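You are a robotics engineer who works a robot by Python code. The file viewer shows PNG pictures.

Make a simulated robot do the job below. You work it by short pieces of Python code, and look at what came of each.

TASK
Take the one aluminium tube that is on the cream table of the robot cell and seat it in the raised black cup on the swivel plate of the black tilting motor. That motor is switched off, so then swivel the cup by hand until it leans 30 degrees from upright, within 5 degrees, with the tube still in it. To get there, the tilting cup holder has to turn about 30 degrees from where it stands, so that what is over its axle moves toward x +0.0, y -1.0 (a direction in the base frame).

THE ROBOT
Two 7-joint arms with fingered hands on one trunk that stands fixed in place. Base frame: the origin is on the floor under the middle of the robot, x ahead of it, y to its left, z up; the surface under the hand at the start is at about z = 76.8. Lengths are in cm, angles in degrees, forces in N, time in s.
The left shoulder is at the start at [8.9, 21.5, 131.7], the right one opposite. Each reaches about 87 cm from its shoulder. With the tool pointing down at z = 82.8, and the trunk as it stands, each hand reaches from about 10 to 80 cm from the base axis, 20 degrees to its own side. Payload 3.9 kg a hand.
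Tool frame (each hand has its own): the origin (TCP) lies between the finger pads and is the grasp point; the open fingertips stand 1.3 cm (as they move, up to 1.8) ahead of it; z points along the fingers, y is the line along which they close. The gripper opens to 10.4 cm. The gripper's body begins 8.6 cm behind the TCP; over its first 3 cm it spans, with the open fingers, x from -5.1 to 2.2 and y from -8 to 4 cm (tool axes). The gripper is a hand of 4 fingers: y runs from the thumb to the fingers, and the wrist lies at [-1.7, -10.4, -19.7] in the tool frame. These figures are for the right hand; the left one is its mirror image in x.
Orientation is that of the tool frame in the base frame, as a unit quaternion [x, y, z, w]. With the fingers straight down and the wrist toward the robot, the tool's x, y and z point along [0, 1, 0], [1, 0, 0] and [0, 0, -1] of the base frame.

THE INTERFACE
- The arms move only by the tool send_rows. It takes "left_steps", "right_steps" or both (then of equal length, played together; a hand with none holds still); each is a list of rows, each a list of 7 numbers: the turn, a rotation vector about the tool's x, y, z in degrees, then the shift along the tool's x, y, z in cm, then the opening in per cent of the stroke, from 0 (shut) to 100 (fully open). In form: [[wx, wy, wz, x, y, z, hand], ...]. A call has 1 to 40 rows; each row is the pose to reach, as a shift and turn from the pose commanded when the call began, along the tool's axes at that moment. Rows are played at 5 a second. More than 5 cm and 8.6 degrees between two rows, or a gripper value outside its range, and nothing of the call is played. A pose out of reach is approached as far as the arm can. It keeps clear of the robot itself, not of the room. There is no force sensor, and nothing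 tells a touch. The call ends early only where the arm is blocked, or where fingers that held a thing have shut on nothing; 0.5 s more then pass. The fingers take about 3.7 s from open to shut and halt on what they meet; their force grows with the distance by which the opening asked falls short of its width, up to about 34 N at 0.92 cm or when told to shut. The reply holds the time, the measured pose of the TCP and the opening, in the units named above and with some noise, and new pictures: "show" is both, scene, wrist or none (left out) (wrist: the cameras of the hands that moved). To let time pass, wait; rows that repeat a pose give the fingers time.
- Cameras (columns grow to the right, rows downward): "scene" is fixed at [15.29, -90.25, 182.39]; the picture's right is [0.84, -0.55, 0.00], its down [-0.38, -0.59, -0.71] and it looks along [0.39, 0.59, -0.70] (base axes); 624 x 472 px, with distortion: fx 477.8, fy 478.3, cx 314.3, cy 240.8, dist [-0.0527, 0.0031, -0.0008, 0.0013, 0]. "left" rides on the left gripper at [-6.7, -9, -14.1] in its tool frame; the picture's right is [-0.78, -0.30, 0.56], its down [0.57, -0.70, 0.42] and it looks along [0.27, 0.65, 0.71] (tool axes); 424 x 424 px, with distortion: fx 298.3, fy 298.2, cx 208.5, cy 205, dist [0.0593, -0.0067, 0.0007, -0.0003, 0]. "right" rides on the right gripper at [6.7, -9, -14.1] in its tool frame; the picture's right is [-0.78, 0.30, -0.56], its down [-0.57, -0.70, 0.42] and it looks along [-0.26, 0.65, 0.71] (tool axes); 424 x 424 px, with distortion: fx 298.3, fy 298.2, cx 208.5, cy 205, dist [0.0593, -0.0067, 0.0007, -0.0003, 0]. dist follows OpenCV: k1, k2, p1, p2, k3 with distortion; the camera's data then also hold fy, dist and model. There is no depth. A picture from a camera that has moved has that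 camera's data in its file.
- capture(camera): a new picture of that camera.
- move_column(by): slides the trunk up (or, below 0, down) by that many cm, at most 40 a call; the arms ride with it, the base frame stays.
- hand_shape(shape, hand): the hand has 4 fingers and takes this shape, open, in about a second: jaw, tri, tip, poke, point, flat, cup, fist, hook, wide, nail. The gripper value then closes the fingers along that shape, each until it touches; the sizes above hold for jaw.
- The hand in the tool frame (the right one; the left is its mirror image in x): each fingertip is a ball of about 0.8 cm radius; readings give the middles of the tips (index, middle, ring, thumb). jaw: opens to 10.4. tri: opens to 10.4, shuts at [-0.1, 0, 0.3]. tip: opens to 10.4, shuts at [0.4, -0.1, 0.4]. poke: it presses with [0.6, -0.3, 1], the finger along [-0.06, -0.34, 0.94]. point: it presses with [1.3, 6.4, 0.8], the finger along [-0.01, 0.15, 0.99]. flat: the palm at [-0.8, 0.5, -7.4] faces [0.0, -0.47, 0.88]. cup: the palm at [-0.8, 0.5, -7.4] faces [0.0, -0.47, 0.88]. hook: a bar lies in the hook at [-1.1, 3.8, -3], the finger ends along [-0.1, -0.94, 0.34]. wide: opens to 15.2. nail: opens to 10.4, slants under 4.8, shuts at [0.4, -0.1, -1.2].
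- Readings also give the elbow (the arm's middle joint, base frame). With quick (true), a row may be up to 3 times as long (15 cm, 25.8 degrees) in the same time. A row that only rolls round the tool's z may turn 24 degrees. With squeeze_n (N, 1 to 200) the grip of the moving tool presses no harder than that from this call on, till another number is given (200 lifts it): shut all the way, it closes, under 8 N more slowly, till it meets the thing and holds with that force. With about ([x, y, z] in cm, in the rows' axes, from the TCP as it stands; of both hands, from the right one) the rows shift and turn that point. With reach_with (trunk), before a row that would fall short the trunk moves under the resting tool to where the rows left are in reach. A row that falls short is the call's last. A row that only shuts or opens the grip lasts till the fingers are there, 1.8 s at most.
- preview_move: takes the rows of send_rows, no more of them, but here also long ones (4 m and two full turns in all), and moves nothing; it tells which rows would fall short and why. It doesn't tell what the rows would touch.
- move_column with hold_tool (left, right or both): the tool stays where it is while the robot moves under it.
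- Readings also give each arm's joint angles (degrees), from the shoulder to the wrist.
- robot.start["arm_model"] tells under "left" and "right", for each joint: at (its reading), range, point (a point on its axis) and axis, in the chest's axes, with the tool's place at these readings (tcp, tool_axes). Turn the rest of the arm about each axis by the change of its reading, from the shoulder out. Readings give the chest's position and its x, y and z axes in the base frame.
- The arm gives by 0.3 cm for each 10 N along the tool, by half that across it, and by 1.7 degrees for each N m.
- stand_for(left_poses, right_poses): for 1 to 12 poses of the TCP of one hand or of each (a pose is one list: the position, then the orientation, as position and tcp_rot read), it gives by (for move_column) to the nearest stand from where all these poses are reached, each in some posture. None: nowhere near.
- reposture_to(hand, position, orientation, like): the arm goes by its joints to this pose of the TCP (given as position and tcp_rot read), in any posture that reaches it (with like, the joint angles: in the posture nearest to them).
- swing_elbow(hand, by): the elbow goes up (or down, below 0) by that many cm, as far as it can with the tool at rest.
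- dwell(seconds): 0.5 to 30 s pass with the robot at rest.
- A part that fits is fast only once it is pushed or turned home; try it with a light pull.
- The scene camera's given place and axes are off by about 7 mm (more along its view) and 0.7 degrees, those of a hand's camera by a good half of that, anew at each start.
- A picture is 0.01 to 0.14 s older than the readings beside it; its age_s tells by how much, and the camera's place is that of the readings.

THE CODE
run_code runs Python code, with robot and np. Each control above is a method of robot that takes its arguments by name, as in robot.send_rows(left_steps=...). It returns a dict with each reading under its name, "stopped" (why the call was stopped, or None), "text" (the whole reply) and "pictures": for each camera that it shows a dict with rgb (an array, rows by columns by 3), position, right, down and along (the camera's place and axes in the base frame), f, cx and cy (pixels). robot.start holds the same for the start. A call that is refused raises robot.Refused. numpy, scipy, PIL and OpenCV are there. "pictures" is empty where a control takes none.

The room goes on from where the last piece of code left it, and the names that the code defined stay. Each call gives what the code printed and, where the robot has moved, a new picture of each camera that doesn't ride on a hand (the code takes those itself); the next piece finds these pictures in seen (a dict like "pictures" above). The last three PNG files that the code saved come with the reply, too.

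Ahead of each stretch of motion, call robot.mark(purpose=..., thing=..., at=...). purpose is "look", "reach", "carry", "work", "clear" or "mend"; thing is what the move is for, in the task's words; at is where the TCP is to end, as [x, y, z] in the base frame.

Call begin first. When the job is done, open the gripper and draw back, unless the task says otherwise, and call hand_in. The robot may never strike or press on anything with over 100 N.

Request:
begin()

```text
The code runs in /workdir/runs/start0.
time_s: 0.0
left_position: [52.16, -5.76, 146.12]
left_tcp_rot: [0.707, 0.707, 0.0, 0.0]
left_opening: 10.39
left_shape: jaw
left_fingertips: [[-1.14, 5.93, 0.16], [1.08, 6.1, 0.42], [3.53, 5.99, -0.03], [-0.01, -5.95, 0.08]]
left_joint angles: [113.2, 35.3, -51.2, 87.9, 79.0, -110.2, 73.4]
left_elbow: [33.98, 24.05, 145.97]
right_position: [42.98, -44.75, 147.58]
right_tcp_rot: [0.708, 0.706, 0.0, 0.0]
right_opening: 10.37
right_shape: jaw
right_fingertips: [[1.22, 5.94, 0.29], [-1.13, 5.96, 0.43], [-3.5, 5.92, 0.08], [-0.03, -5.99, 0.09]]
right_joint angles: [51.2, 116.8, -6.1, 96.3, 113.7, -94.4, 17.0]
right_elbow: [6.8, -47.58, 142.89]
trunk travel left (down, up): [-74.3, 19.7]
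chest position: [0.03, 0.02, 129.14]
chest axes: [[1.0, 0.0, -0.0002], [0.0, 1.0, 0.0002], [0.0002, -0.0002, 1.0]]
at 0 s; pictures: scene
```

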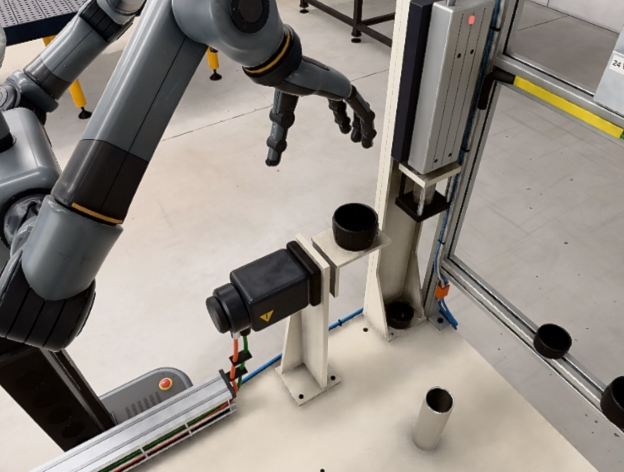

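```python
from PIL import Image
import cv2, json
print({k:(v if k!='pictures' else list(v.keys())) for k,v in robot.start.items()})
pics={}
for c in ['scene','left','right']:
    r=robot.capture(camera=c)
    p=r['pictures'][c]; pics[c]=p
    print(c,{k:v for k,v in p.items() if k!='rgb'})
    Image.fromarray(p['rgb']).resize((p['rgb'].shape[1]*2,p['rgb'].shape[0]*2),Image.LANCZOS).save(c+'.png')
```

```text
{'stopped': None, 'text': 'time_s: 0.0\nleft_position: [52.16, -5.76, 146.12]\nleft_tcp_rot: [0.707, 0.707, 0.0, 0.0]\nleft_opening: 10.39\nleft_shape: jaw\nleft_fingertips: [[-1.14, 5.93, 0.16], [1.08, 6.1, 0.42], [3.53, 5.99, -0.03], [-0.01, -5.95, 0.08]]\nleft_joint angles: [113.2, 35.3, -51.2, 87.9, 79.0, -110.2, 73.4]\nleft_elbow: [33.98, 24.05, 145.97]\nright_position: [42.98, -44.75, 147.58]\nright_tcp_rot: [0.708, 0.706, 0.0, 0.0]\nright_opening: 10.37\nright_shape: jaw\nright_fingertips: [[1.22, 5.94, 0.29], [-1.13, 5.96, 0.43], [-3.5, 5.92, 0.08], [-0.03, -5.99, 0.09]]\nright_joint angles: [51.2, 116.8, -6.1, 96.3, 113.7, -94.4, 17.0]\nright_elbow: [6.8, -47.58, 142.89]\ntrunk travel left (down, up): [-74.3, 19.7]\nchest position: [0.03, 0.02, 129.14]\nchest axes: [[1.0, 0.0, -0.0002], [0.0, 1.0, 0.0002], [0.0002, -0.0002, 1.0]]', 'time_s': 0.0, 'left_position': [52.16, -5.76, 146.12], 'left_tcp_rot': [0.707, 0.707, 0.0, 0.0], 'left_opening': 10.39, 'left_shape': 'jaw', 'left_fingertips': [[-1.14, 5.93, 0.16], [1.08, 6.1, 0.42], [3.53, 5.99, -0.03], [-0.01, -5.95, 0.08]], 'left_joint angles': [113.2, 35.3, -51.2, 87.9, 79.0, -110.2, 73.4], 'left_elbow': [33.98, 24.05, 145.97], 'right_position': [42.98, -44.75, 147.58], 'right_tcp_rot': [0.708, 0.706, 0.0, 0.0], 'right_opening': 10.37, 'right_shape': 'jaw', 'right_fingertips': [[1.22, 5.94, 0.29], [-1.13, 5.96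, 0.43], [-3.5, 5.92, 0.08], [-0.03, -5.99, 0.09]], 'right_joint angles': [51.2, 116.8, -6.1, 96.3, 113.7, -94.4, 17.0], 'right_elbow': [6.8, -47.58, 142.89], 'trunk travel left (down, up)': [-74.3, 19.7], 'chest position': [0.03, 0.02, 129.14], 'chest axes': [[1.0, 0.0, -0.0002], [0.0, 1.0, 0.0002], [0.0002, -0.0002, 1.0]], 'pictures': ['scene', 'right', 'left'], 'arm_model': {'left': {'at': [113.17, 35.29, -51.25, 87.93, 79.0, -110.17, 73.36], 'range': [[-66.0, 170.0], [-23.0, 147.0], [-147.0, 147.0], [2.0, 144.0], [-164.0, 164.0], [-115.0, 115.0], [-172.0, 172.0]], 'point': [[6.98, 15.38, 0.01], [8.87, 21.48, 2.74], [16.45, 23.1, 6.64], [34.06, 24.17, 16.99], [36.75, 15.02, 23.05], [41.65, -4.05, 36.75], [44.96, -4.05, 32.35]], 'axis': [[0.0, -0.9554, -0.2954], [-0.3936, -0.2715, 0.8783], [-0.8738, -0.1864, -0.4492], [0.4858, -0.3792, -0.7875], [-0.008, 0.899, -0.4379], [-0.7653, -0.2874, -0.576], [-0.6014, 0.0003, 0.7989]], 'slides': [False, False, False, False, False, False, False], 'tcp': [52.09, -5.74, 17.09], 'tool_axes': [[-0.0007, 1.0, -0.0009], [1.0, 0.0007, -0.0005], [-0.0005, -0.0009, -1.0]]}, 'right': {'at': [51.17, 116.78, -6.11, 96.26, 113.73, -94.42, 16.95], 'range': [[-66.0, 170.0], [-23.0, 147.0], [-147.0, 147.0], [2.0, 144.0], [-164.0, 164.0], [-115.0, 115.0], [-172.0, 172.0]], 'point': [[6.98, -15.33, 0.01], [8.58, -22.06, 0.74], [7.45, -29.96, 4.14], [6.93, -47.83, 14.09], [14.57, -47.29, 22.41], [32.57, -46.44, 38.22], [35.88, -46.44, 33.83]], 'axis': [[0.0, -0.9553, 0.2957], [-0.6268, -0.2303, -0.7443], [-0.1298, -0.9111, 0.3913], [-0.6971, 0.3645, 0.6174], [0.715, 0.2907, 0.6358], [0.2327, -0.9565, 0.1757], [0.6021, -0.0002, -0.7984]], 'slides': [False, False, False, False, False, False, False], 'tcp': [43.02, -44.77, 18.57], 'tool_axes': [[0.0001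, 1.0, -0.0002], [1.0, -0.0001, 0.0003], [0.0003, -0.0002, -1.0]]}}}
scene {'position': array([ 15.29, -90.25, 182.39]), 'right': array([ 0.8377, -0.5461,  0.    ]), 'down': array([-0.3844, -0.5897, -0.7103]), 'along': array([ 0.3879,  0.595 , -0.7039]), 'f': 477.8, 'cx': 314.3, 'cy': 240.8, 'fy': 478.3, 'dist': array([-0.0527,  0.0031, -0.0008,  0.0013,  0.    ]), 'model': 'radial', 'age_s': 0.09}
left {'position': array([ 43.05, -12.36, 160.21]), 'right': array([-0.2966, -0.7766, -0.5558]), 'down': array([-0.7019,  0.572 , -0.4245]), 'along': array([ 0.6476,  0.2642, -0.7147]), 'f': 298.3, 'cx': 208.5, 'cy': 205.0, 'fy': 298.2, 'dist': array([ 0.0593, -0.0067,  0.0007, -0.0003,  0.    ]), 'model': 'radial', 'age_s': 0.087}
right {'position': array([ 34.07, -38.05, 161.72]), 'right': array([ 0.2966, -0.775 ,  0.558 ]), 'down': array([-0.7012, -0.5734, -0.4238]), 'along': array([ 0.6484, -0.2655, -0.7134]), 'f': 298.3, 'cx': 208.5, 'cy': 205.0, 'fy': 298.2, 'dist': array([ 0.0593, -0.0067,  0.0007, -0.0003,  0.    ]), 'model': 'radial', 'age_s': 0.1}
at 0 s; pictures: scene.png, left.png, right.png
```

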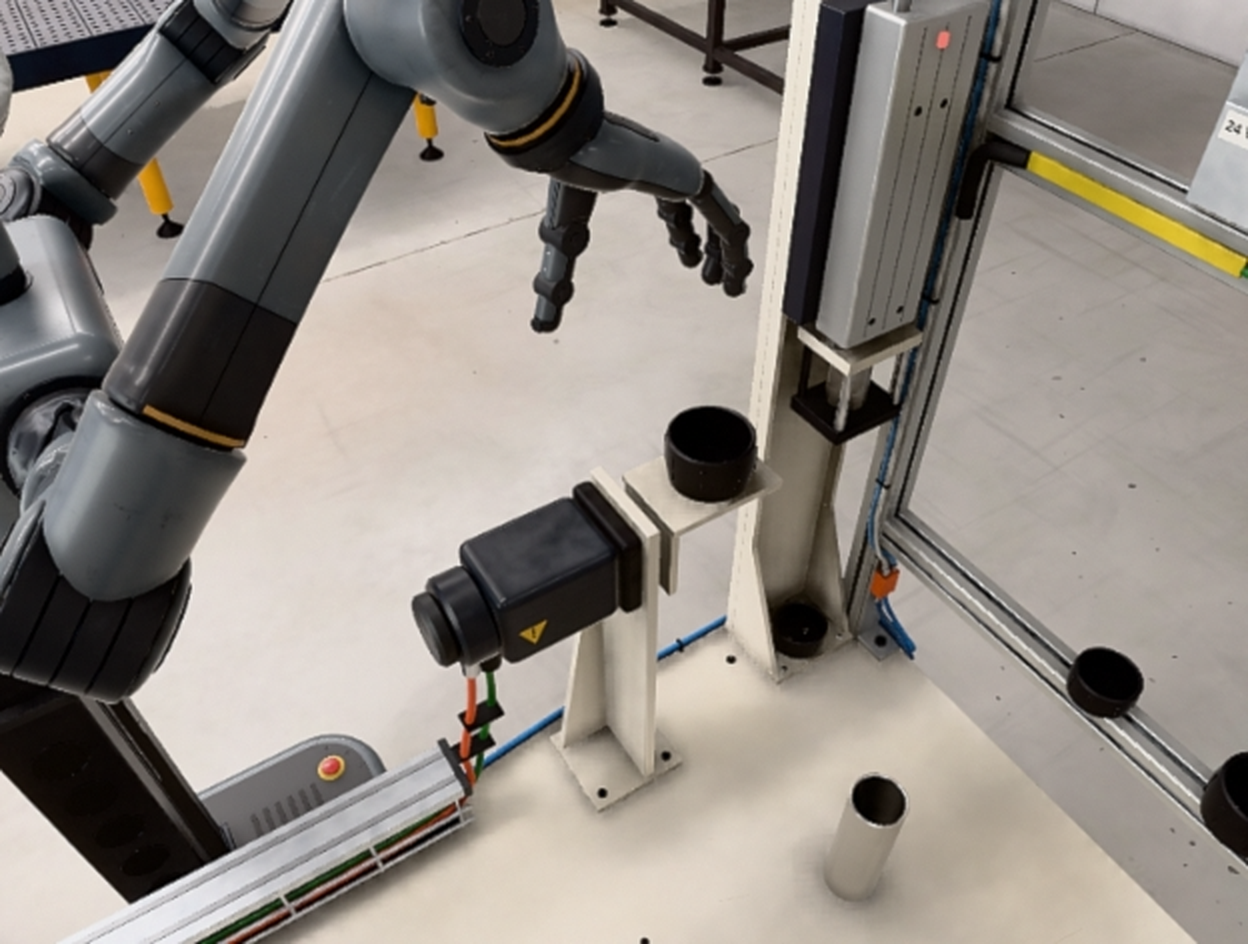

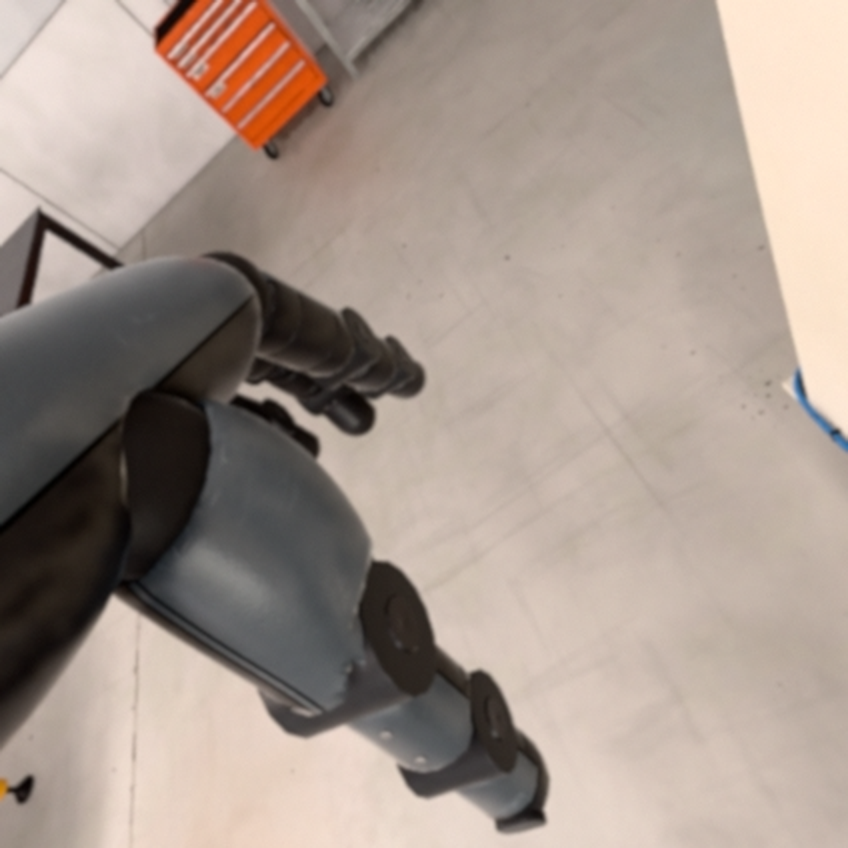

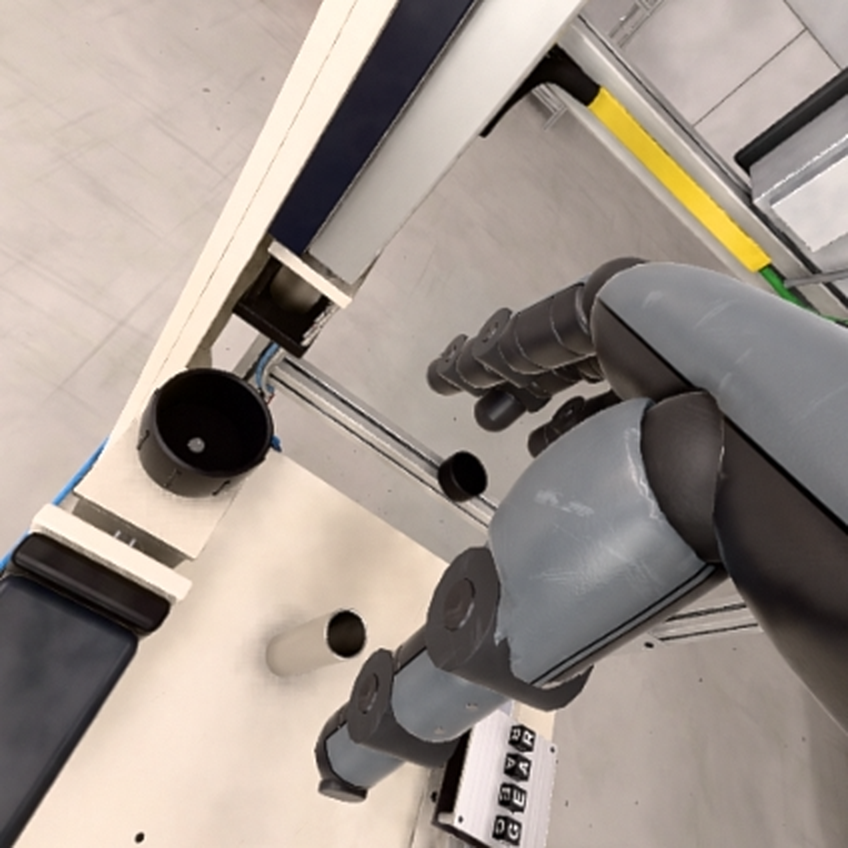

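```python
from scipy.spatial.transform import Rotation as Rot
from scipy.optimize import least_squares
np.set_printoptions(precision=2,suppress=True)
def KD(p): return np.array([[p['f'],0,p['cx']],[0,p['fy'],p['cy']],[0,0,1.]]),np.array(p['dist'],float)
def Rc(p): return np.array([p['right'],p['down'],p['along']],float)
def ray(p,uv):
    K,D=KD(p); n=cv2.undistortPoints(np.array([[uv]],float),K,D)[0,0]
    d=Rc(p).T@np.array([n[0],n[1],1]); return np.array(p['position'],float),d/np.linalg.norm(d)
def proj(p,X):
    K,D=KD(p); X=np.atleast_2d(np.array(X,float)); Y=(X-p['position'])@Rc(p).T
    return cv2.projectPoints(Y,np.zeros(3),np.zeros(3),K,D)[0][:,0]
def onz(p,uv,z):
    o,d=ray(p,uv); return o+d*(z-o[2])/d[2]
def tri(*obs):
    A=np.zeros((3,3));b=np.zeros(3);rs=[]
    for p,uv in obs:
        o,d=ray(p,uv);M=np.eye(3)-np.outer(d,d);A+=M;b+=M@o;rs.append((o,M))
    X=np.linalg.solve(A,b); return X,[round(np.linalg.norm(M@(X-o)),2) for o,M in rs]
from PIL import ImageDraw
def crop(p,box,s,name,gamma=1.0,pts=None,grid=10):
    im=(255*(p['rgb']/255.)**gamma).astype(np.uint8)
    x0,y0,x1,y1=box
    I=Image.fromarray(im).crop(box).resize(((x1-x0)*s,(y1-y0)*s),Image.BICUBIC)
    d=ImageDraw.Draw(I)
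    for x in range((x0//grid+1)*grid,x1,grid):
        X=(x-x0+.5)*s; d.line([X,0,X,8],fill=(0,120,255)); d.text((X+2,8),str(x),fill=(0,120,255))
    for y in range((y0//grid+1)*grid,y1,grid):
        Y=(y-y0+.5)*s; d.line([0,Y,8,Y],fill=(0,120,255)); d.text((10,Y-5),str(y),fill=(0,120,255))
    if pts is not None:
        for u,v in pts:
            X=(u-x0+.5)*s;Y=(v-y0+.5)*s; d.ellipse([X-1.5,Y-1.5,X+1.5,Y+1.5],fill=(255,0,0))
    I.save(name)
S0=pics['scene'];R0=pics['right']
crop(S0,(280,185,410,315),7,'a.png',0.6)
crop(S0,(390,370,480,460),9,'b.png')
crop(R0,(0,170,200,360),5,'c.png',0.6)
print(tri((S0,(439.5,399.5)),(R0,(172.7,316.5))))
print(tri((S0,(355,218)),(R0,(105,211))))
```

```text
(array([ 60.26, -66.32,  93.41]), [np.float64(0.39), np.float64(0.39)])
(array([ 57.66, -38.54, 122.14]), [np.float64(0.47), np.float64(0.47)])
at 0 s; pictures: a.png, b.png, c.png
```

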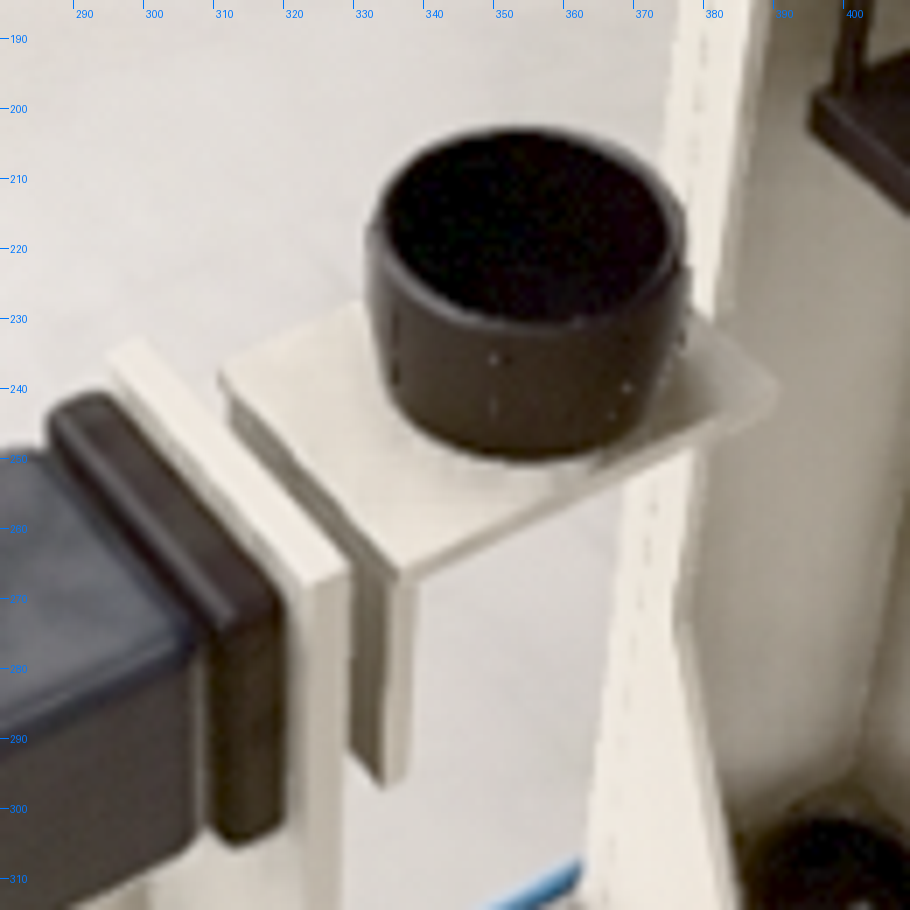

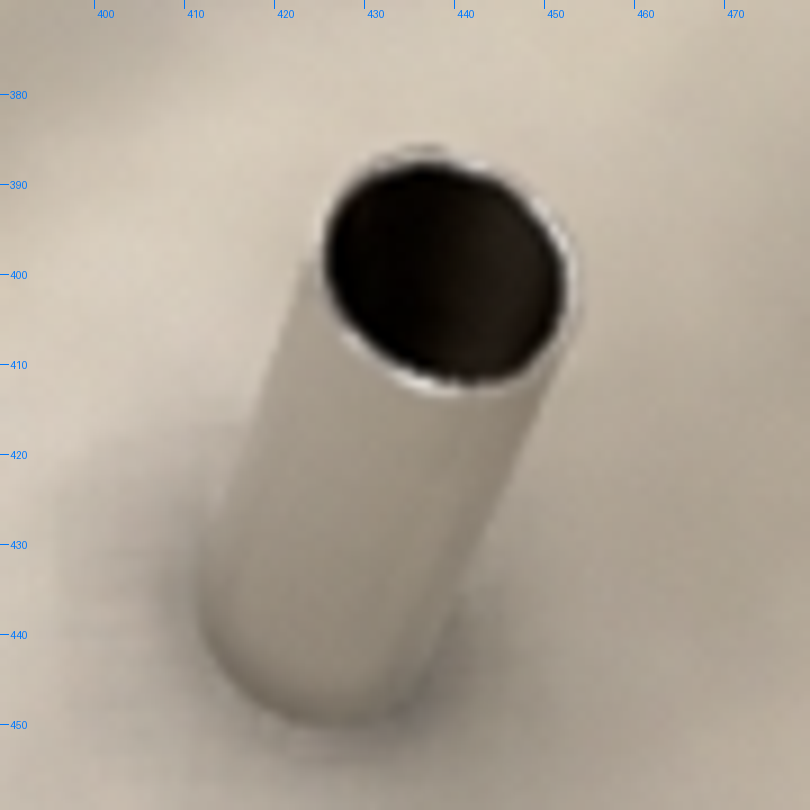

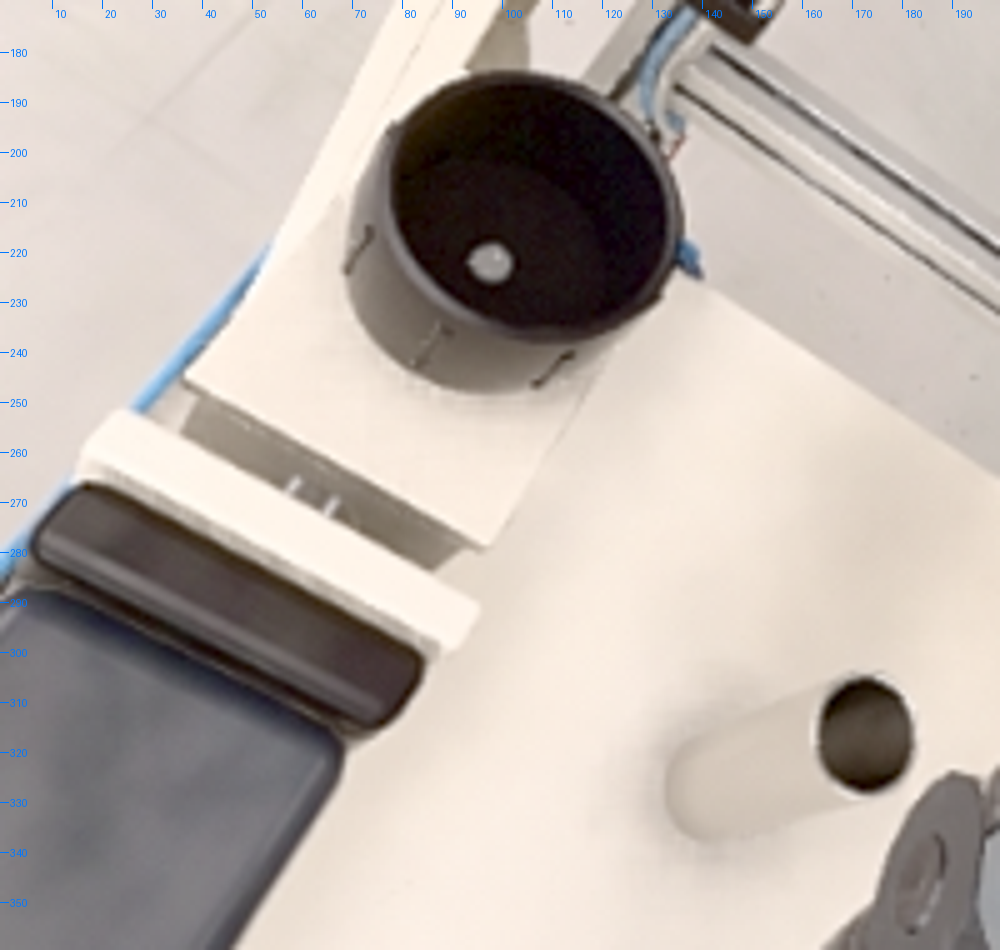

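```python
F={'pl--':((336,265.5),(97,279)),'pl-+':((310.5,237),(36.5,244.5)),'up+-':((329.5,265),(95.5,290.5)),'up++':((299,232.5),(23,251.5)),
'bolt':((322,470.3),(69.8,418.5)),'tubetop':((438.9,399.8),(172.7,316.5)),'cuptop':((354.7,217),(105.3,210)),'cup2':((553,336),(233,237)),
'yel0':((515,81),(298,49.5)),'yel1':((622,132),(381,133)),'blackpl':((419,219),(150,177))}
for k,(a,b) in F.items(): print(k,*tri((S0,a),(R0,b)))
print(onz(S0,(424.5,438),76.8),onz(R0,(141,328),76.8))
print(proj(S0,[np.array([42.98,-44.75,147.58])+Rot.from_quat([0.708,0.706,0,0]).apply(t) for t in robot.start['right_fingertips']]))
crop(S0,(240,70,400,180),6,'a.png',0.6,pts=proj(S0,[np.array([42.98,-44.75,147.58])+Rot.from_quat([0.708,0.706,0,0]).apply(t) for t in robot.start['right_fingertips']]))
crop(R0,(140,150,320,410),4,'b.png',0.6,pts=proj(R0,[np.array([42.98,-44.75,147.58])+Rot.from_quat([0.708,0.706,0,0]).apply(t) for t in robot.start['right_fingertips']]))
crop(S0,(180,170,480,420),4,'c.png',0.8,grid=20)
```

```text
pl-- [ 50.2  -43.28 117.91] [np.float64(0.4), np.float64(0.4)]
pl-+ [ 50.47 -34.14 117.5 ] [np.float64(0.48), np.float64(0.48)]
up+- [ 48.29 -43.76 119.58] [np.float64(0.49), np.float64(0.49)]
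up++ [ 48.19 -33.69 119.57] [np.float64(0.47), np.float64(0.47)]
bolt [ 36.68 -59.69  75.71] [np.float64(0.42), np.float64(0.42)]
tubetop [ 60.19 -66.3   93.39] [np.float64(0.32), np.float64(0.32)]
cuptop [ 57.65 -38.49 122.38] [np.float64(0.44), np.float64(0.44)]
cup2 [ 85.1  -71.24 101.34] [np.float64(0.33), np.float64(0.33)]
yel0 [ 82.6  -46.97 146.86] [np.float64(0.14), np.float64(0.14)]
yel1 [ 82.35 -65.98 147.2 ] [np.float64(0.06), np.float64(0.06)]
blackpl [ 72.13 -41.53 116.97] [np.float64(0.43), np.float64(0.43)]
[ 59.91 -66.87  76.8 ] [ 59.01 -65.43  76.8 ]
[[333.75 127.68]
 [343.75 136.35]
 [354.11 142.44]
 [261.43 158.32]]
at 0 s; pictures: a.png, b.png, c.png
```

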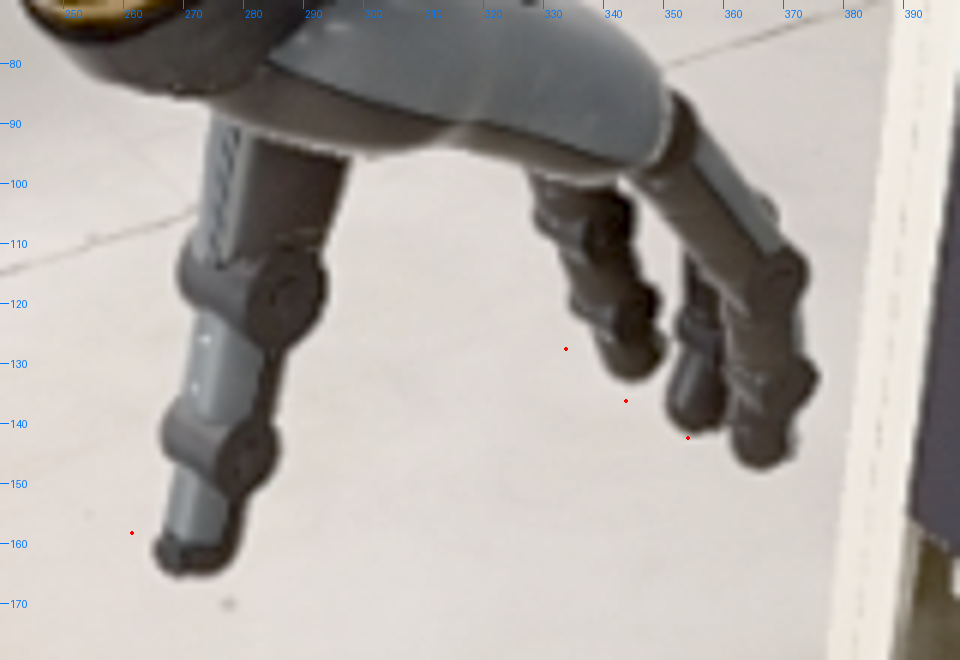

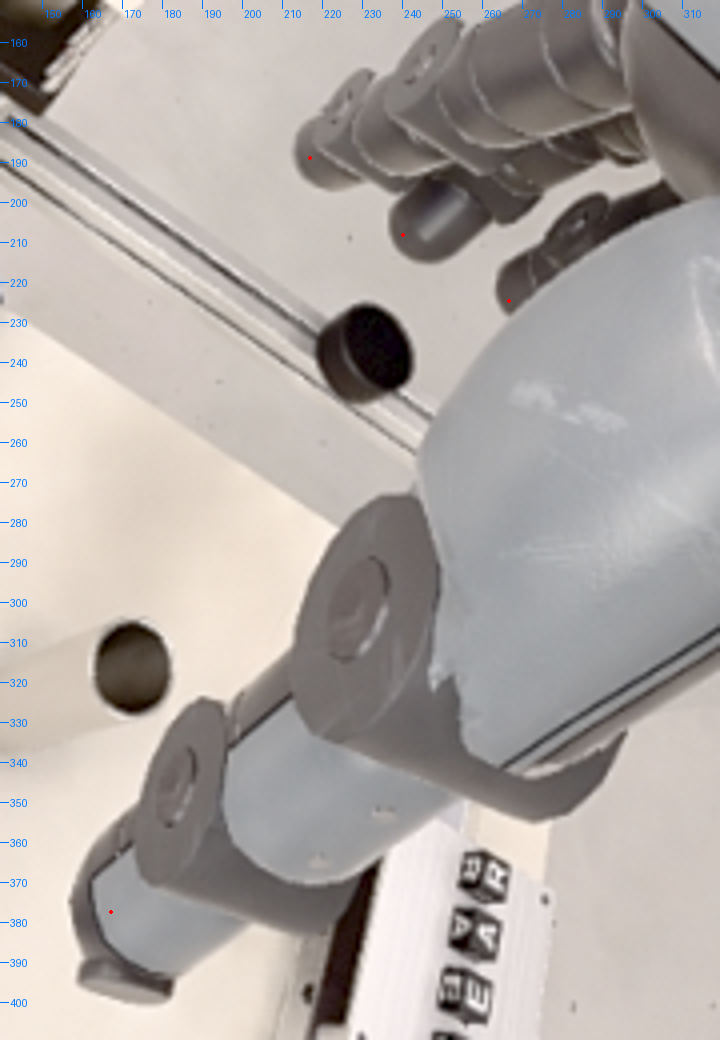

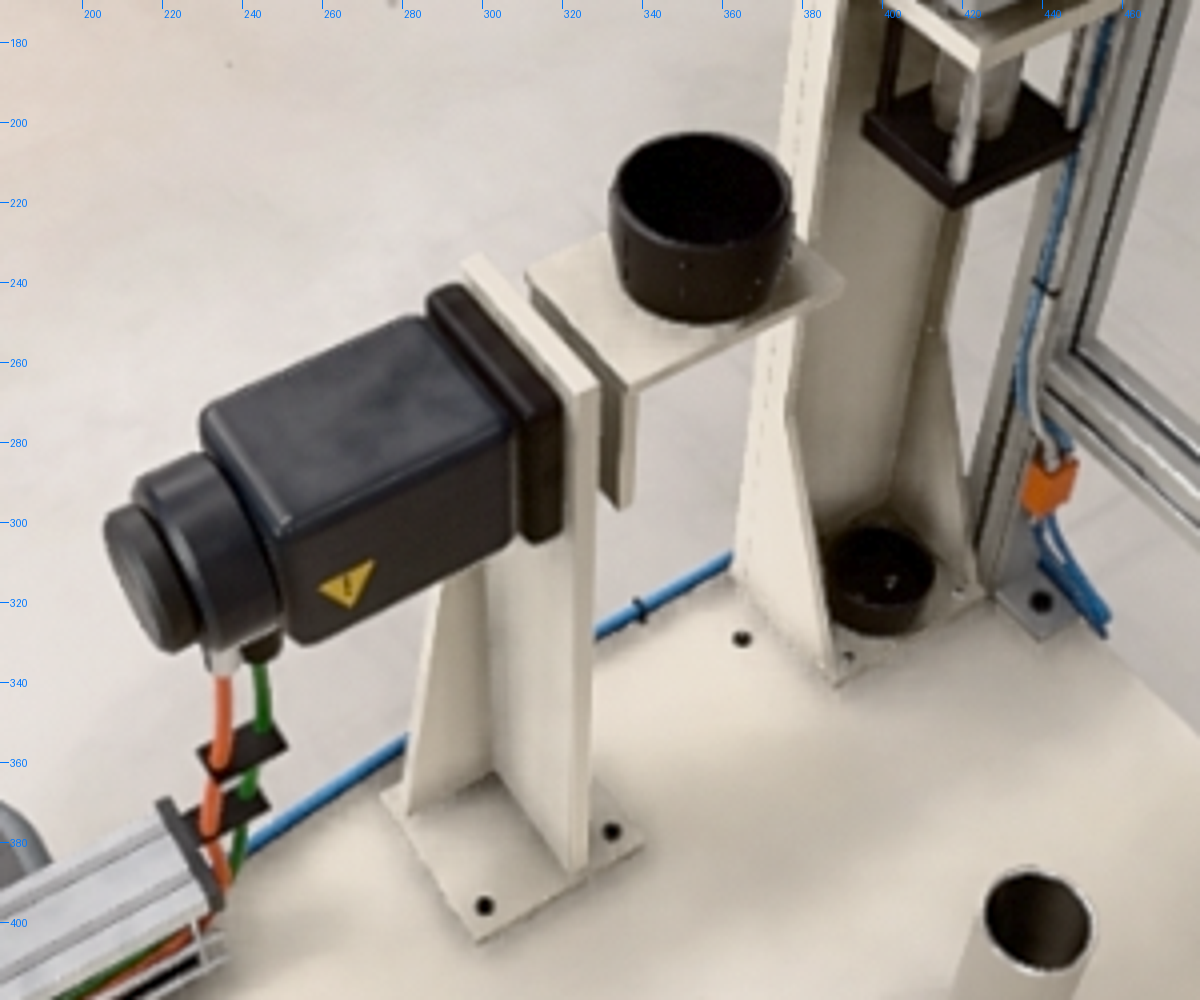

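```python
def cap(c,n=6):
    acc=[];P=[];Q=[]
    for i in range(n):
        r=robot.capture(camera=c); p=r['pictures'][c]; acc.append(p['rgb'].astype(float))
        P.append(np.r_[p['position'],p['right'],p['down'],p['along']])
    p=dict(p); p['rgb']=np.mean(acc,0); m=np.mean(P,0)
    p['position'],p['right'],p['down'],p['along']=m[:3],m[3:6],m[6:9],m[9:]
    p['r']={k:v for k,v in r.items() if k not in('pictures','text')}
    return p
S0=cap('scene');R0=cap('right'); print(R0['r'],R0['position'])
crop(S0,(320,195,395,260),13,'a.png',0.45,grid=5)
crop(R0,(60,175,145,255),12,'b.png',0.4,grid=5)
crop(R0,(120,290,195,350),13,'c.png',2.0,grid=5)
```

```text
{'stopped': None, 'taken': ''} [ 34.07 -38.05 161.72]
at 0 s; pictures: a.png, b.png, c.png
```

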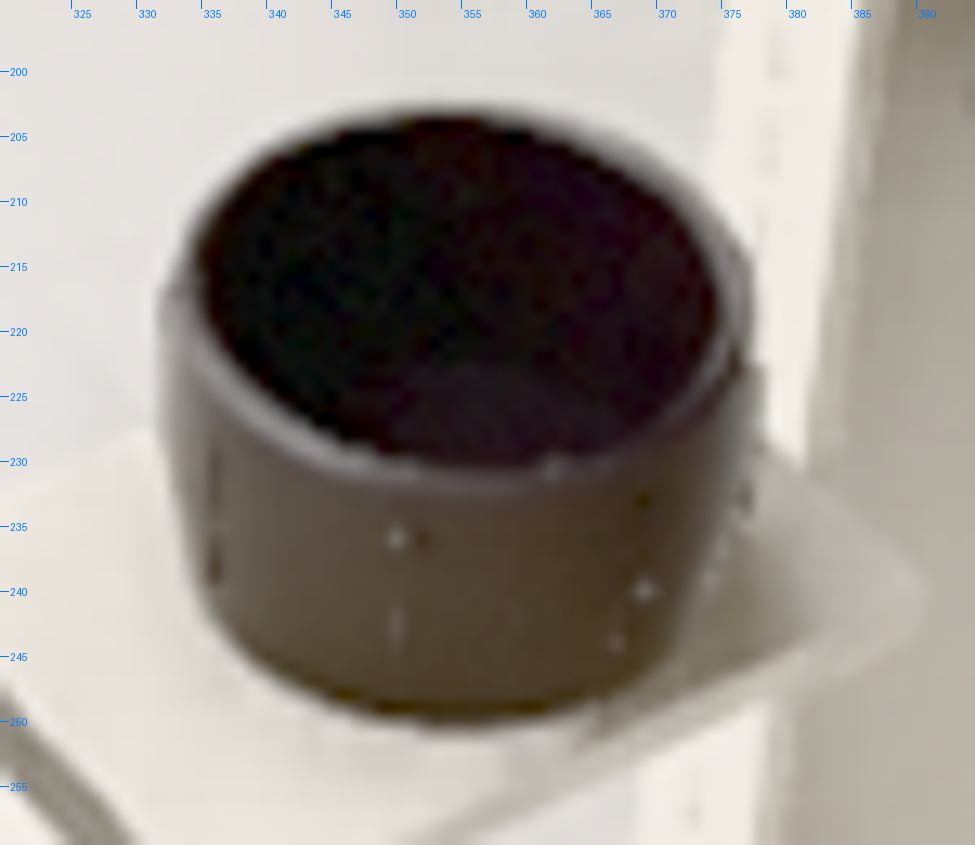

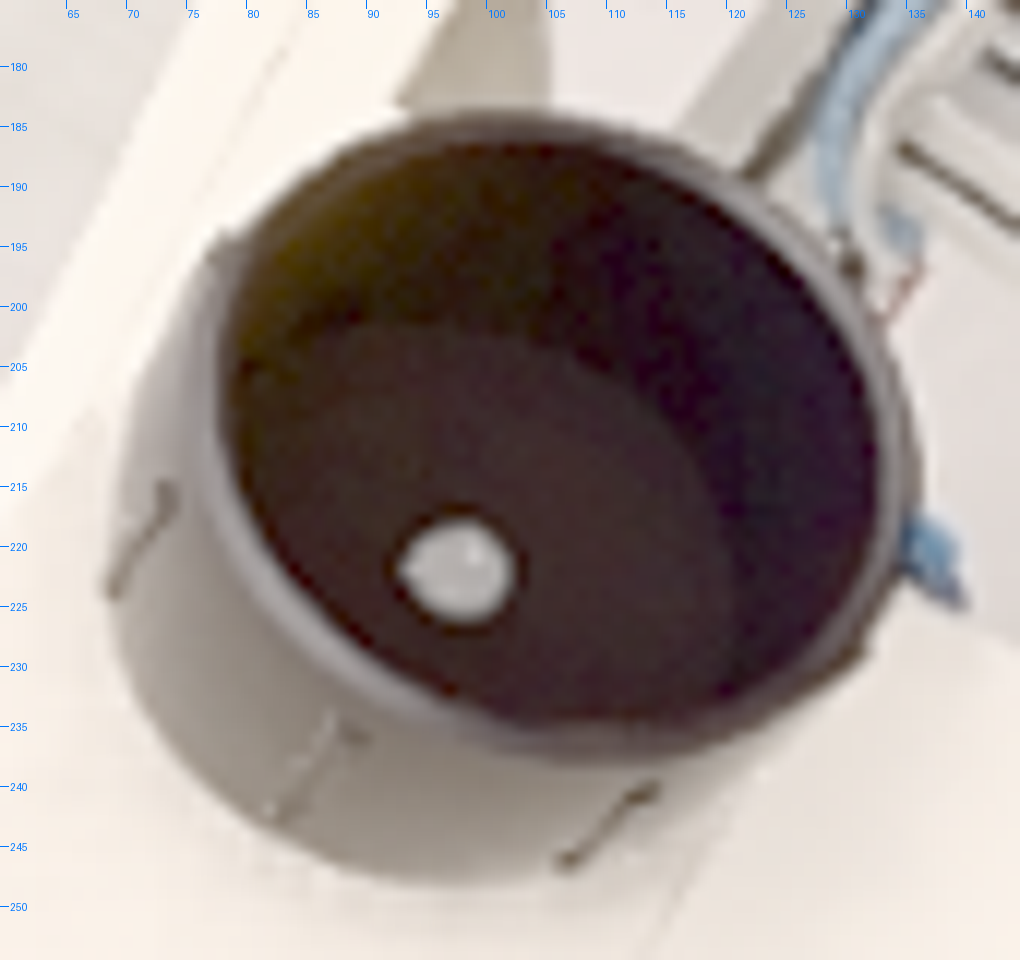

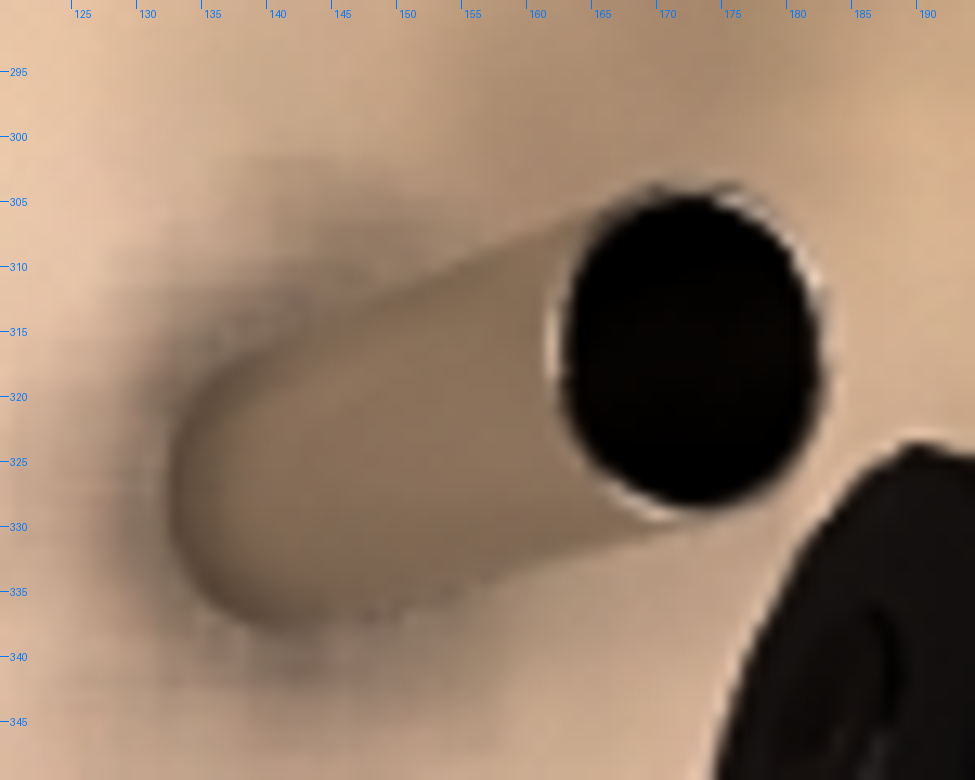

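```python
def adj(p,d):
    q=dict(p); R=Rc(p); U,_,Vt=np.linalg.svd(R); R=U@Vt
    q['position']=np.array(p['position'])+R.T@d[3:]
    R2=Rot.from_rotvec(np.radians(d[:3])).as_matrix()@R
    q['right'],q['down'],q['along']=R2; return q
def circ(c,r,n=(0,0,1),N=90):
    n=np.array(n,float);n/=np.linalg.norm(n); a=np.cross(n,[0.3,1,0.1]);a/=np.linalg.norm(a);b=np.cross(n,a)
    t=np.linspace(0,2*np.pi,N,endpoint=False); return np.array(c)+r*(np.outer(np.cos(t),a)+np.outer(np.sin(t),b))
def cres(p,c,r,uv,n=(0,0,1)):
    P=proj(p,circ(c,r,n,120)); out=[]
    for q in np.array(uv,float):
        M=(P+np.roll(P,-1,0))/2
        i=np.argmin(((M-q)**2).sum(1)); t=P[(i+1)%len(P)]-P[i]; t/=np.linalg.norm(t); e=q-P[i]; out.append(t[0]*e[1]-t[1]*e[0])
    return np.array(out)
def lres(p,A,B,uv):
    P=proj(p,[A,B]); t=P[1]-P[0]; t/=np.linalg.norm(t); e=np.array(uv,float)-P[0]; return t[0]*e[:,1]-t[1]*e[:,0]
def px(box,s,L): return [(box[0]+x/s-.5,box[1]+y/s-.5) for x,y in L]
def solve(init,fn):
    keys=list(init); sz=[np.size(init[k]) for k in keys]; ix=np.r_[0,np.cumsum(sz)]
    un=lambda x:{k:(x[ix[i]:ix[i+1]] if np.ndim(init[k]) else x[ix[i]]) for i,k in enumerate(keys)}
    f=lambda x:np.concatenate([np.ravel(a) for a in fn(un(x))])
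    s=least_squares(f,np.concatenate([np.ravel(init[k]) for k in keys]).astype(float),loss='soft_l1',f_scale=2,diff_step=None)
    C=np.linalg.pinv(s.jac.T@s.jac); return un(s.x),un(np.sqrt(np.diag(C))),s
tips0=np.array([42.98,-44.75,147.58])+Rot.from_quat([0.7075,0.7065,0,0]).apply(robot.start['right_fingertips'])
cupS=px((320,195),13,[(196,270),(230,190),(320,135),(450,115),(580,145),(690,220),(720,300),(680,400),(600,455),(480,467),(350,447),(240,375)])
cupR=px((60,175),12,[(222,380),(255,260),(350,175),(500,140),(650,172),(790,265),(878,440),(845,600),(750,693),(600,720),(430,697),(290,590)])
floorR=px((60,175),12,[(330,327),(420,322),(530,340),(640,395),(715,490),(735,600),(722,670)])
floorS=px((320,195),13,[(380,385),(470,365),(560,378),(620,420)])
cupoR=px((60,175),12,[(330,160),(520,110),(650,135),(922,480),(620,767),(730,745)])
cupoS=px((320,195),13,[(450,102),(290,132),(600,130),(480,492)])
tubS=px((390,370),9,[(324,255),(350,190),(425,161),(510,188),(567,285),(545,355),(470,385),(375,345)])
tubR=px((120,290),13,[(560,360),(585,250),(690,192),(780,240),(824,360),(790,470),(700,513),(600,470)])
botS=px((390,370),9,[(200,610),(235,680),(280,715),(340,727),(400,710)])
botR=px((120,290),13,[(240,362),(190,415),(168,490),(190,575),(260,628)])
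PT={'up+-':((329.5,265),(95.5,290.5)),'up++':((299,232.5),(23,251.5)),'cup2':((553,336),(233,237)),'yel0':((515,81),(298,49.5)),'yel1':((622,132),(381,133)),'blackpl':((417.5,221),(150.5,178.5))}
del PT['yel1'],PT['blackpl']
init=dict(ds=np.zeros(6),dr=np.zeros(6),cup=np.array([57.6,-38.5]),zr=122.3,ri=3.8,ro=4.2,zf=118.5,rf=3.5,zs=118.8,tube=np.array([60.,-66]),zt=93.4,rt=2.7,rto=3.0,zb=76.8,
  plx=50.3,plx1=62.5,plw=4.6,plz=117.7,bolt=np.array([36.7,-59.7]),**{k:tri((S0,a),(R0,b))[0] for k,(a,b) in PT.items()})
def base(v):
    S=adj(S0,v['ds']);R=adj(R0,v['dr']);cx,cy=v['cup'];tx,ty=v['tube'];s=0.5
    o=[v['ds']/[.5,.5,.5,.5,.5,.8],v['dr']/[.3,.3,.3,.25,.25,.4],[(v['zb']-76.8)/.3]]
    o+=[(proj(S,tips0)-[(344.3,127.8),(355.4,136.3),(366,142.5),(272.5,158.5)])/1.0]
    o+=[(proj(R,tips0[:3])-[(221.5,188),(245.5,206),(272,222.5)])/3.0]
    o+=[cres(S,[cx,cy,v['zr']],v['ri'],cupS)/s,cres(R,[cx,cy,v['zr']],v['ri'],cupR)/s,cres(S,[cx,cy,v['zr']],v['ro'],cupoS)/s,cres(R,[cx,cy,v['zr']],v['ro'],cupoR)/s]
    o+=[cres(R,[cx,cy,v['zf']],v['rf'],floorR)/.8,cres(S,[cx,cy,v['zf']],v['rf'],floorS)/1,(proj(R,[cx,cy,v['zs']])-(97.6,222))/.7]
    o+=[cres(S,[tx,ty,v['zt']],v['rt'],tubS)/s,cres(R,[tx,ty,v['zt']],v['rt'],tubR)/s,cres(S,[tx,ty,v['zb']],v['rto'],botS)/.7,cres(R,[tx,ty,v['zb']],v['rto'],botR)/.7]
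    a=[v['plx'],cy-v['plw'],v['plz']];b=[v['plx'],cy+v['plw'],v['plz']];c=[v['plx1'],cy-v['plw'],v['plz']]
    o+=[(proj(S,[a,b,c])-[(336,265.5),(310.5,237),(391,239)]),proj(R,[a,b])-[(97,279),(36.5,244.5)]]
    B=[*v['bolt'],v['zb']]; o+=[proj(S,B)-(322,470.3),proj(R,B)-(69.6,418.3)]
    for k,(a,b) in PT.items(): o+=[(proj(S,v[k])-a)/1.5,(proj(R,v[k])-b)/1.5]
    return o
V,E,s=solve(init,base)
for k in V: print(k,np.round(V[k],2),np.round(E[k],2))
print(s.cost,len(s.fun),s.fun)
S=adj(S0,V['ds']);R=adj(R0,V['dr'])
def ony(p,uv,y):
    o,d=ray(p,uv); return o+d*(y-o[1])/d[1]
def onx(p,uv,x):
    o,d=ray(p,uv); return o+d*(x-o[0])/d[0]
cy=V['cup'][1]
print('motor rear',ony(S,(213.5,315),cy),'flange lower',ony(S,(334,297),cy-4),'flange top',ony(S,(334.5,267),cy-4))
print('flange black top/bot',ony(S,(319,270),cy-4.6),ony(S,(319.5,303),cy-4.6))
for z in (80,85,90,95,100): print(z,onz(S,(221,370),z),onz(S,(234,395),z),onz(S,(30,470),z))
```

```text
ds [-0.23  0.59  0.13 -0.78  0.17  0.34] [0.21 0.31 0.22 0.37 0.28 0.4 ]
dr [ 0.16  0.31  0.03 -0.22  0.09  0.01] [0.21 0.24 0.22 0.15 0.13 0.24]
cup [ 55.96 -38.34] [0.17 0.15]
zr 123.77 0.18
ri 3.71 0.03
ro 4.13 0.04
zf 119.19 0.32
rf 3.56 0.13
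zs 119.45 0.3
tube [ 58.82 -65.23] [0.29 0.25]
zt 94.62 0.34
rt 2.67 0.03
rto 2.9 0.13
zb 76.82 0.29
plx 49.05 0.19
plx1 61.57 0.31
plw 4.41 0.08
plz 118.72 0.26
bolt [ 35.71 -58.79] [0.32 0.31]
up+- [ 47.12 -43.24 120.41] [0.26 0.22 0.46]
up++ [ 46.93 -33.47 120.61] [0.29 0.26 0.55]
cup2 [ 83.09 -69.93 102.5 ] [0.71 0.36 0.79]
yel0 [ 80.39 -46.35 147.13] [0.49 0.24 0.27]
16.488413551117496 130 [-0.47  1.18  0.26 -1.57  0.35  0.42  0.52  1.05  0.1  -0.89  0.35  0.01
  0.05  0.39  0.05 -0.53  0.22 -0.54  0.09  0.08 -0.03  0.08 -0.36 -0.18
  0.11 -0.2   0.12  0.04  0.94  0.76  0.58 -0.3  -0.17 -0.38  0.29  1.16
 -0.35 -0.35 -0.9  -0.35  0.86  0.7   0.09 -0.64 -0.46 -0.23 -0.27  0.12
 -1.79  0.37  0.36 -0.31 -0.33 -0.1   0.21 -1.7  -0.12  0.23  1.1   0.14
  0.48  0.23 -0.29  0.03  0.83  0.76 -0.2  -0.69 -1.66 -0.23  0.51 -0.03
  0.05  0.04  0.01 -0.14 -0.43 -0.51 -0.93 -0.19 -0.2  -1.2   0.08  0.78
  0.75  0.1   0.36  1.07  0.35  0.56 -0.15 -0.37 -0.05  0.03  0.74 -0.14
  0.05  0.23  0.02 -0.4   0.59 -0.04 -0.14 -0.24 -0.01 -0.02 -0.31 -0.19
 -0.15  0.28  0.12 -0.02 -0.08  0.05 -0.12  0.06  0.06 -0.06  0.22 -0.1
 -0.09  0.1  -0.2   0.22  0.26 -0.34  0.04 -0.26 -0.1   0.17]
motor rear [ 26.43 -38.34 115.41] flange lower [ 49.04 -42.34 109.31] flange top [ 48.9  -42.34 118.02]
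flange black top/bot [ 45.16 -42.94 120.02] [ 45.29 -42.94 110.68]
80 [ 27.41 -27.08  80.  ] [ 27.19 -34.65  80.  ] [-17.14 -27.34  80.  ]
85 [ 26.79 -30.15  85.  ] [ 26.57 -37.34  85.  ] [-15.58 -30.4   85.  ]
90 [ 26.16 -33.22  90.  ] [ 25.96 -40.04  90.  ] [-14.02 -33.46  90.  ]
95 [ 25.54 -36.29  95.  ] [ 25.35 -42.74  95.  ] [-12.46 -36.52  95.  ]
100 [ 24.92 -39.36 100.  ] [ 24.74 -45.44 100.  ] [-10.9  -39.57 100.  ]
at 0 s; pictures: none, as the robot has not moved
```

```python
AM=robot.start['arm_model']['right']; Q0=np.array(AM['at']); PP=np.array(AM['point']);AX=np.array(AM['axis']);RG=np.array(AM['range'])
CH0=np.array([0.03,0.02,129.1])
def fk(q,ch=CH0):
    R=np.eye(3);t=np.zeros(3);pts=[]
    for i in range(7):
        pts.append(R@PP[i]+t+ch)
        Ri=Rot.from_rotvec(AX[i]/np.linalg.norm(AX[i])*np.radians(q[i]-Q0[i])).as_matrix()
        t=t+R@(PP[i]-Ri@PP[i]);R=R@Ri
    return R@np.array(AM['tcp'])+t+ch, R@np.array(AM['tool_axes']).T, np.array(pts)
def ik(P,Rm,q,ch=CH0,it=30):
    q=np.array(q,float)
    def e(q):
        p,R,_=fk(q,ch); return np.r_[P-p,20*Rot.from_matrix(Rm@R.T).as_rotvec()]
    for _ in range(it):
        e0=e(q)
        if np.linalg.norm(e0)<.02:break
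        J=np.array([(e0-e(q+.01*np.eye(7)[i]))/.01 for i in range(7)]).T
        dq=J.T@np.linalg.solve(J@J.T+1e-4*np.eye(6),e0); dq*=min(1,10/abs(dq).max())
        q=np.clip(q+dq,RG[:,0],RG[:,1])
    return q,np.linalg.norm(e(q))
BOX={'motor':([31,-43,110.5],[47.2,-33.5,120.5]),'rear':([26,-42.3,111],[31,-34.3,119.5]),'post':([40,-43.3,77],[47.2,-33.5,120]),'rail':([-30,-46,77],[30,-30,100]),'cup':([49,-43,109],[61.6,-34,124]),'press':([67,-42,77],[80,-26,175]),'fence':([78,-120,77],[85,-30,190])}
def bd(X,b): return np.linalg.norm(np.maximum(0,np.maximum(np.array(b[0])-X,X-np.array(b[1]))),axis=-1)
def clear(q,ch=CH0):
    p,R,pts=fk(q,ch); X=np.vstack([np.linspace(pts[i],pts[i+1],10) for i in range(1,6)]+[np.linspace(pts[3],pts[5],10)])
    d={k:bd(X,b).min() for k,b in BOX.items()}; k=min(d,key=d.get); return k,round(d[k],1)
RD=np.array([[0,1,0],[1,0,0],[0,0,-1.]]).T
def ori(yaw,pitch=0,roll=0): return Rot.from_euler('z',yaw,degrees=True).as_matrix()@RD@Rot.from_euler('y',pitch,degrees=True).as_matrix()@Rot.from_euler('x',roll,degrees=True).as_matrix()
def seg(P0,Ra,P1,Rb,n):
    w=Rot.from_matrix(Rb@Ra.T).as_rotvec()
    return [(np.array(P0)+(np.array(P1)-P0)*t,Rot.from_rotvec(w*t).as_matrix()@Ra) for t in np.linspace(0,1,n+1)[1:]]
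P0=np.array([43,-44.75,147.6])
print(fk(Q0)[2])
for yaw in (-60,-40,-20,0):
  for pitch in (0,10,20,30):
    q=Q0; G=np.array([58.8,-65.2,91.5]);Rg=ori(yaw,pitch)
    for P,Rm in seg(P0,RD,G+[0,0,15],Rg,6)+seg(G+[0,0,15],Rg,G,Rg,3): q,e=ik(P,Rm,q)
    pts=fk(q)[2]; print(yaw,pitch,round(e,2),q.round(),'el',pts[3].round(),'wr',pts[5].round(),clear(q),Rg[:,2])
def rows(poses,P0,R0_,g):
    g=np.broadcast_to(g,len(poses))
    return [[*map(float,np.degrees(Rot.from_matrix(R0_.T@Rm).as_rotvec())),*map(float,R0_.T@(P-P0)),float(gi)] for (P,Rm),gi in zip(poses,g)]
Rg=ori(-30,15)
print(robot.preview_move(right_steps=rows(seg(P0,RD,G+[0,0,15],Rg,12)+seg(G+[0,0,15],Rg,G,Rg,4),P0,RD,100)))
```

```text
[[  7.01 -15.31 129.11]
 [  8.61 -22.04 129.84]
 [  7.48 -29.94 133.24]
 [  6.96 -47.81 143.19]
 [ 14.6  -47.27 151.51]
 [ 32.6  -46.42 167.32]
 [ 35.91 -46.42 162.93]]
-60 0 0.0 [ 31.  70. -49.  64.  44. -52.  78.] el [ 20. -47. 121.] wr [ 52. -57. 111.] ('rear', np.float64(6.7)) [ 0.  0. -1.]
-60 10 0.0 [ 28.  75. -52.  68.  48. -41.  85.] el [ 18. -49. 122.] wr [ 49. -59. 111.] ('rear', np.float64(8.7)) [ 0.15  0.09 -0.98]
-60 20 0.0 [ 25.  79. -55.  70.  48. -28.  94.] el [ 16. -49. 124.] wr [ 46. -60. 109.] ('rear', np.float64(10.2)) [ 0.3   0.17 -0.94]
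-60 30 0.01 [ 21.  80. -56.  69.  42. -15. 107.] el [ 15. -50. 123.] wr [ 44. -62. 108.] ('rear', np.float64(11.2)) [ 0.43  0.25 -0.87]
-40 0 0.0 [ 30.  75. -53.  66.  55. -38.  56.] el [ 18. -48. 123.] wr [ 50. -60. 111.] ('rear', np.float64(8.7)) [ 0.  0. -1.]
-40 10 0.01 [ 31.  78. -56.  65.  69. -28.  53.] el [ 18. -49. 124.] wr [ 48. -62. 111.] ('rear', np.float64(9.9)) [ 0.11  0.13 -0.98]
-40 20 0.02 [ 32.  79. -59.  63.  92. -21.  38.] el [ 18. -49. 125.] wr [ 45. -65. 109.] ('rear', np.float64(10.5)) [ 0.22  0.26 -0.94]
-40 30 0.0 [ 32.  77. -55.  54. 125. -22.   9.] el [ 18. -49. 124.] wr [ 44. -67. 108.] ('rear', np.float64(10.2)) [ 0.32  0.38 -0.87]
-20 0 0.01 [ 34.  76. -56.  62.  82. -30.  18.] el [ 19. -49. 124.] wr [ 48. -63. 111.] ('rear', np.float64(9.2)) [ 0.  0. -1.]
-20 10 0.0 [ 36.  74. -54.  52. 107. -32.  -4.] el [ 20. -48. 124.] wr [ 47. -66. 111.] ('rear', np.float64(8.7)) [ 0.06  0.16 -0.98]
-20 20 0.01 [ 42.  67. -50.  31. 125. -44. -24.] el [ 23. -46. 122.] wr [ 46. -69. 109.] ('rear', np.float64(5.3)) [ 0.12  0.32 -0.94]
-20 30 1.5 [ 33.  56.  -0.  29.  90. -57. -23.] el [ 23. -45. 118.] wr [ 44. -71. 108.] ('rear', np.float64(4.1)) [ 0.17  0.47 -0.87]
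0 0 0.0 [ 39.  71. -51.  45. 111. -39. -33.] el [ 22. -47. 123.] wr [ 48. -67. 111.] ('rear', np.float64(7.2)) [ 0.  0. -1.]
0 10 1.33 [ 40.  58. -17.  27.  92. -58. -42.] el [ 25. -44. 120.] wr [ 48. -69. 111.] ('rear', np.float64(2.4)) [ 0.    0.17 -0.98]
0 20 3.54 [ 41.  57.  -8.  22.  90. -65. -44.] el [ 26. -44. 121.] wr [ 47. -70. 110.] ('rear', np.float64(1.9)) [ 0.    0.34 -0.94]
0 30 6.66 [ 36.  57.   1.  28.  91. -73. -39.] el [ 24. -45. 119.] wr [ 45. -71. 110.] ('rear', np.float64(3.3)) [ 0.    0.5  -0.87]
{'stopped': None, 'text': 'every row is in reach\nright fingertips at the last pose, as now bent (base frame): [[64.6, -67.1, 91.5], [63.6, -69.1, 90.8], [62.3, -71.1, 90.5], [53.7, -62.2, 91.3]]', 'every row is in reach': '', 'right fingertips at the last pose, as now bent (base frame)': [[64.6, -67.1, 91.5], [63.6, -69.1, 90.8], [62.3, -71.1, 90.5], [53.7, -62.2, 91.3]], 'pictures': {}}
at 0 s; pictures: scene
```

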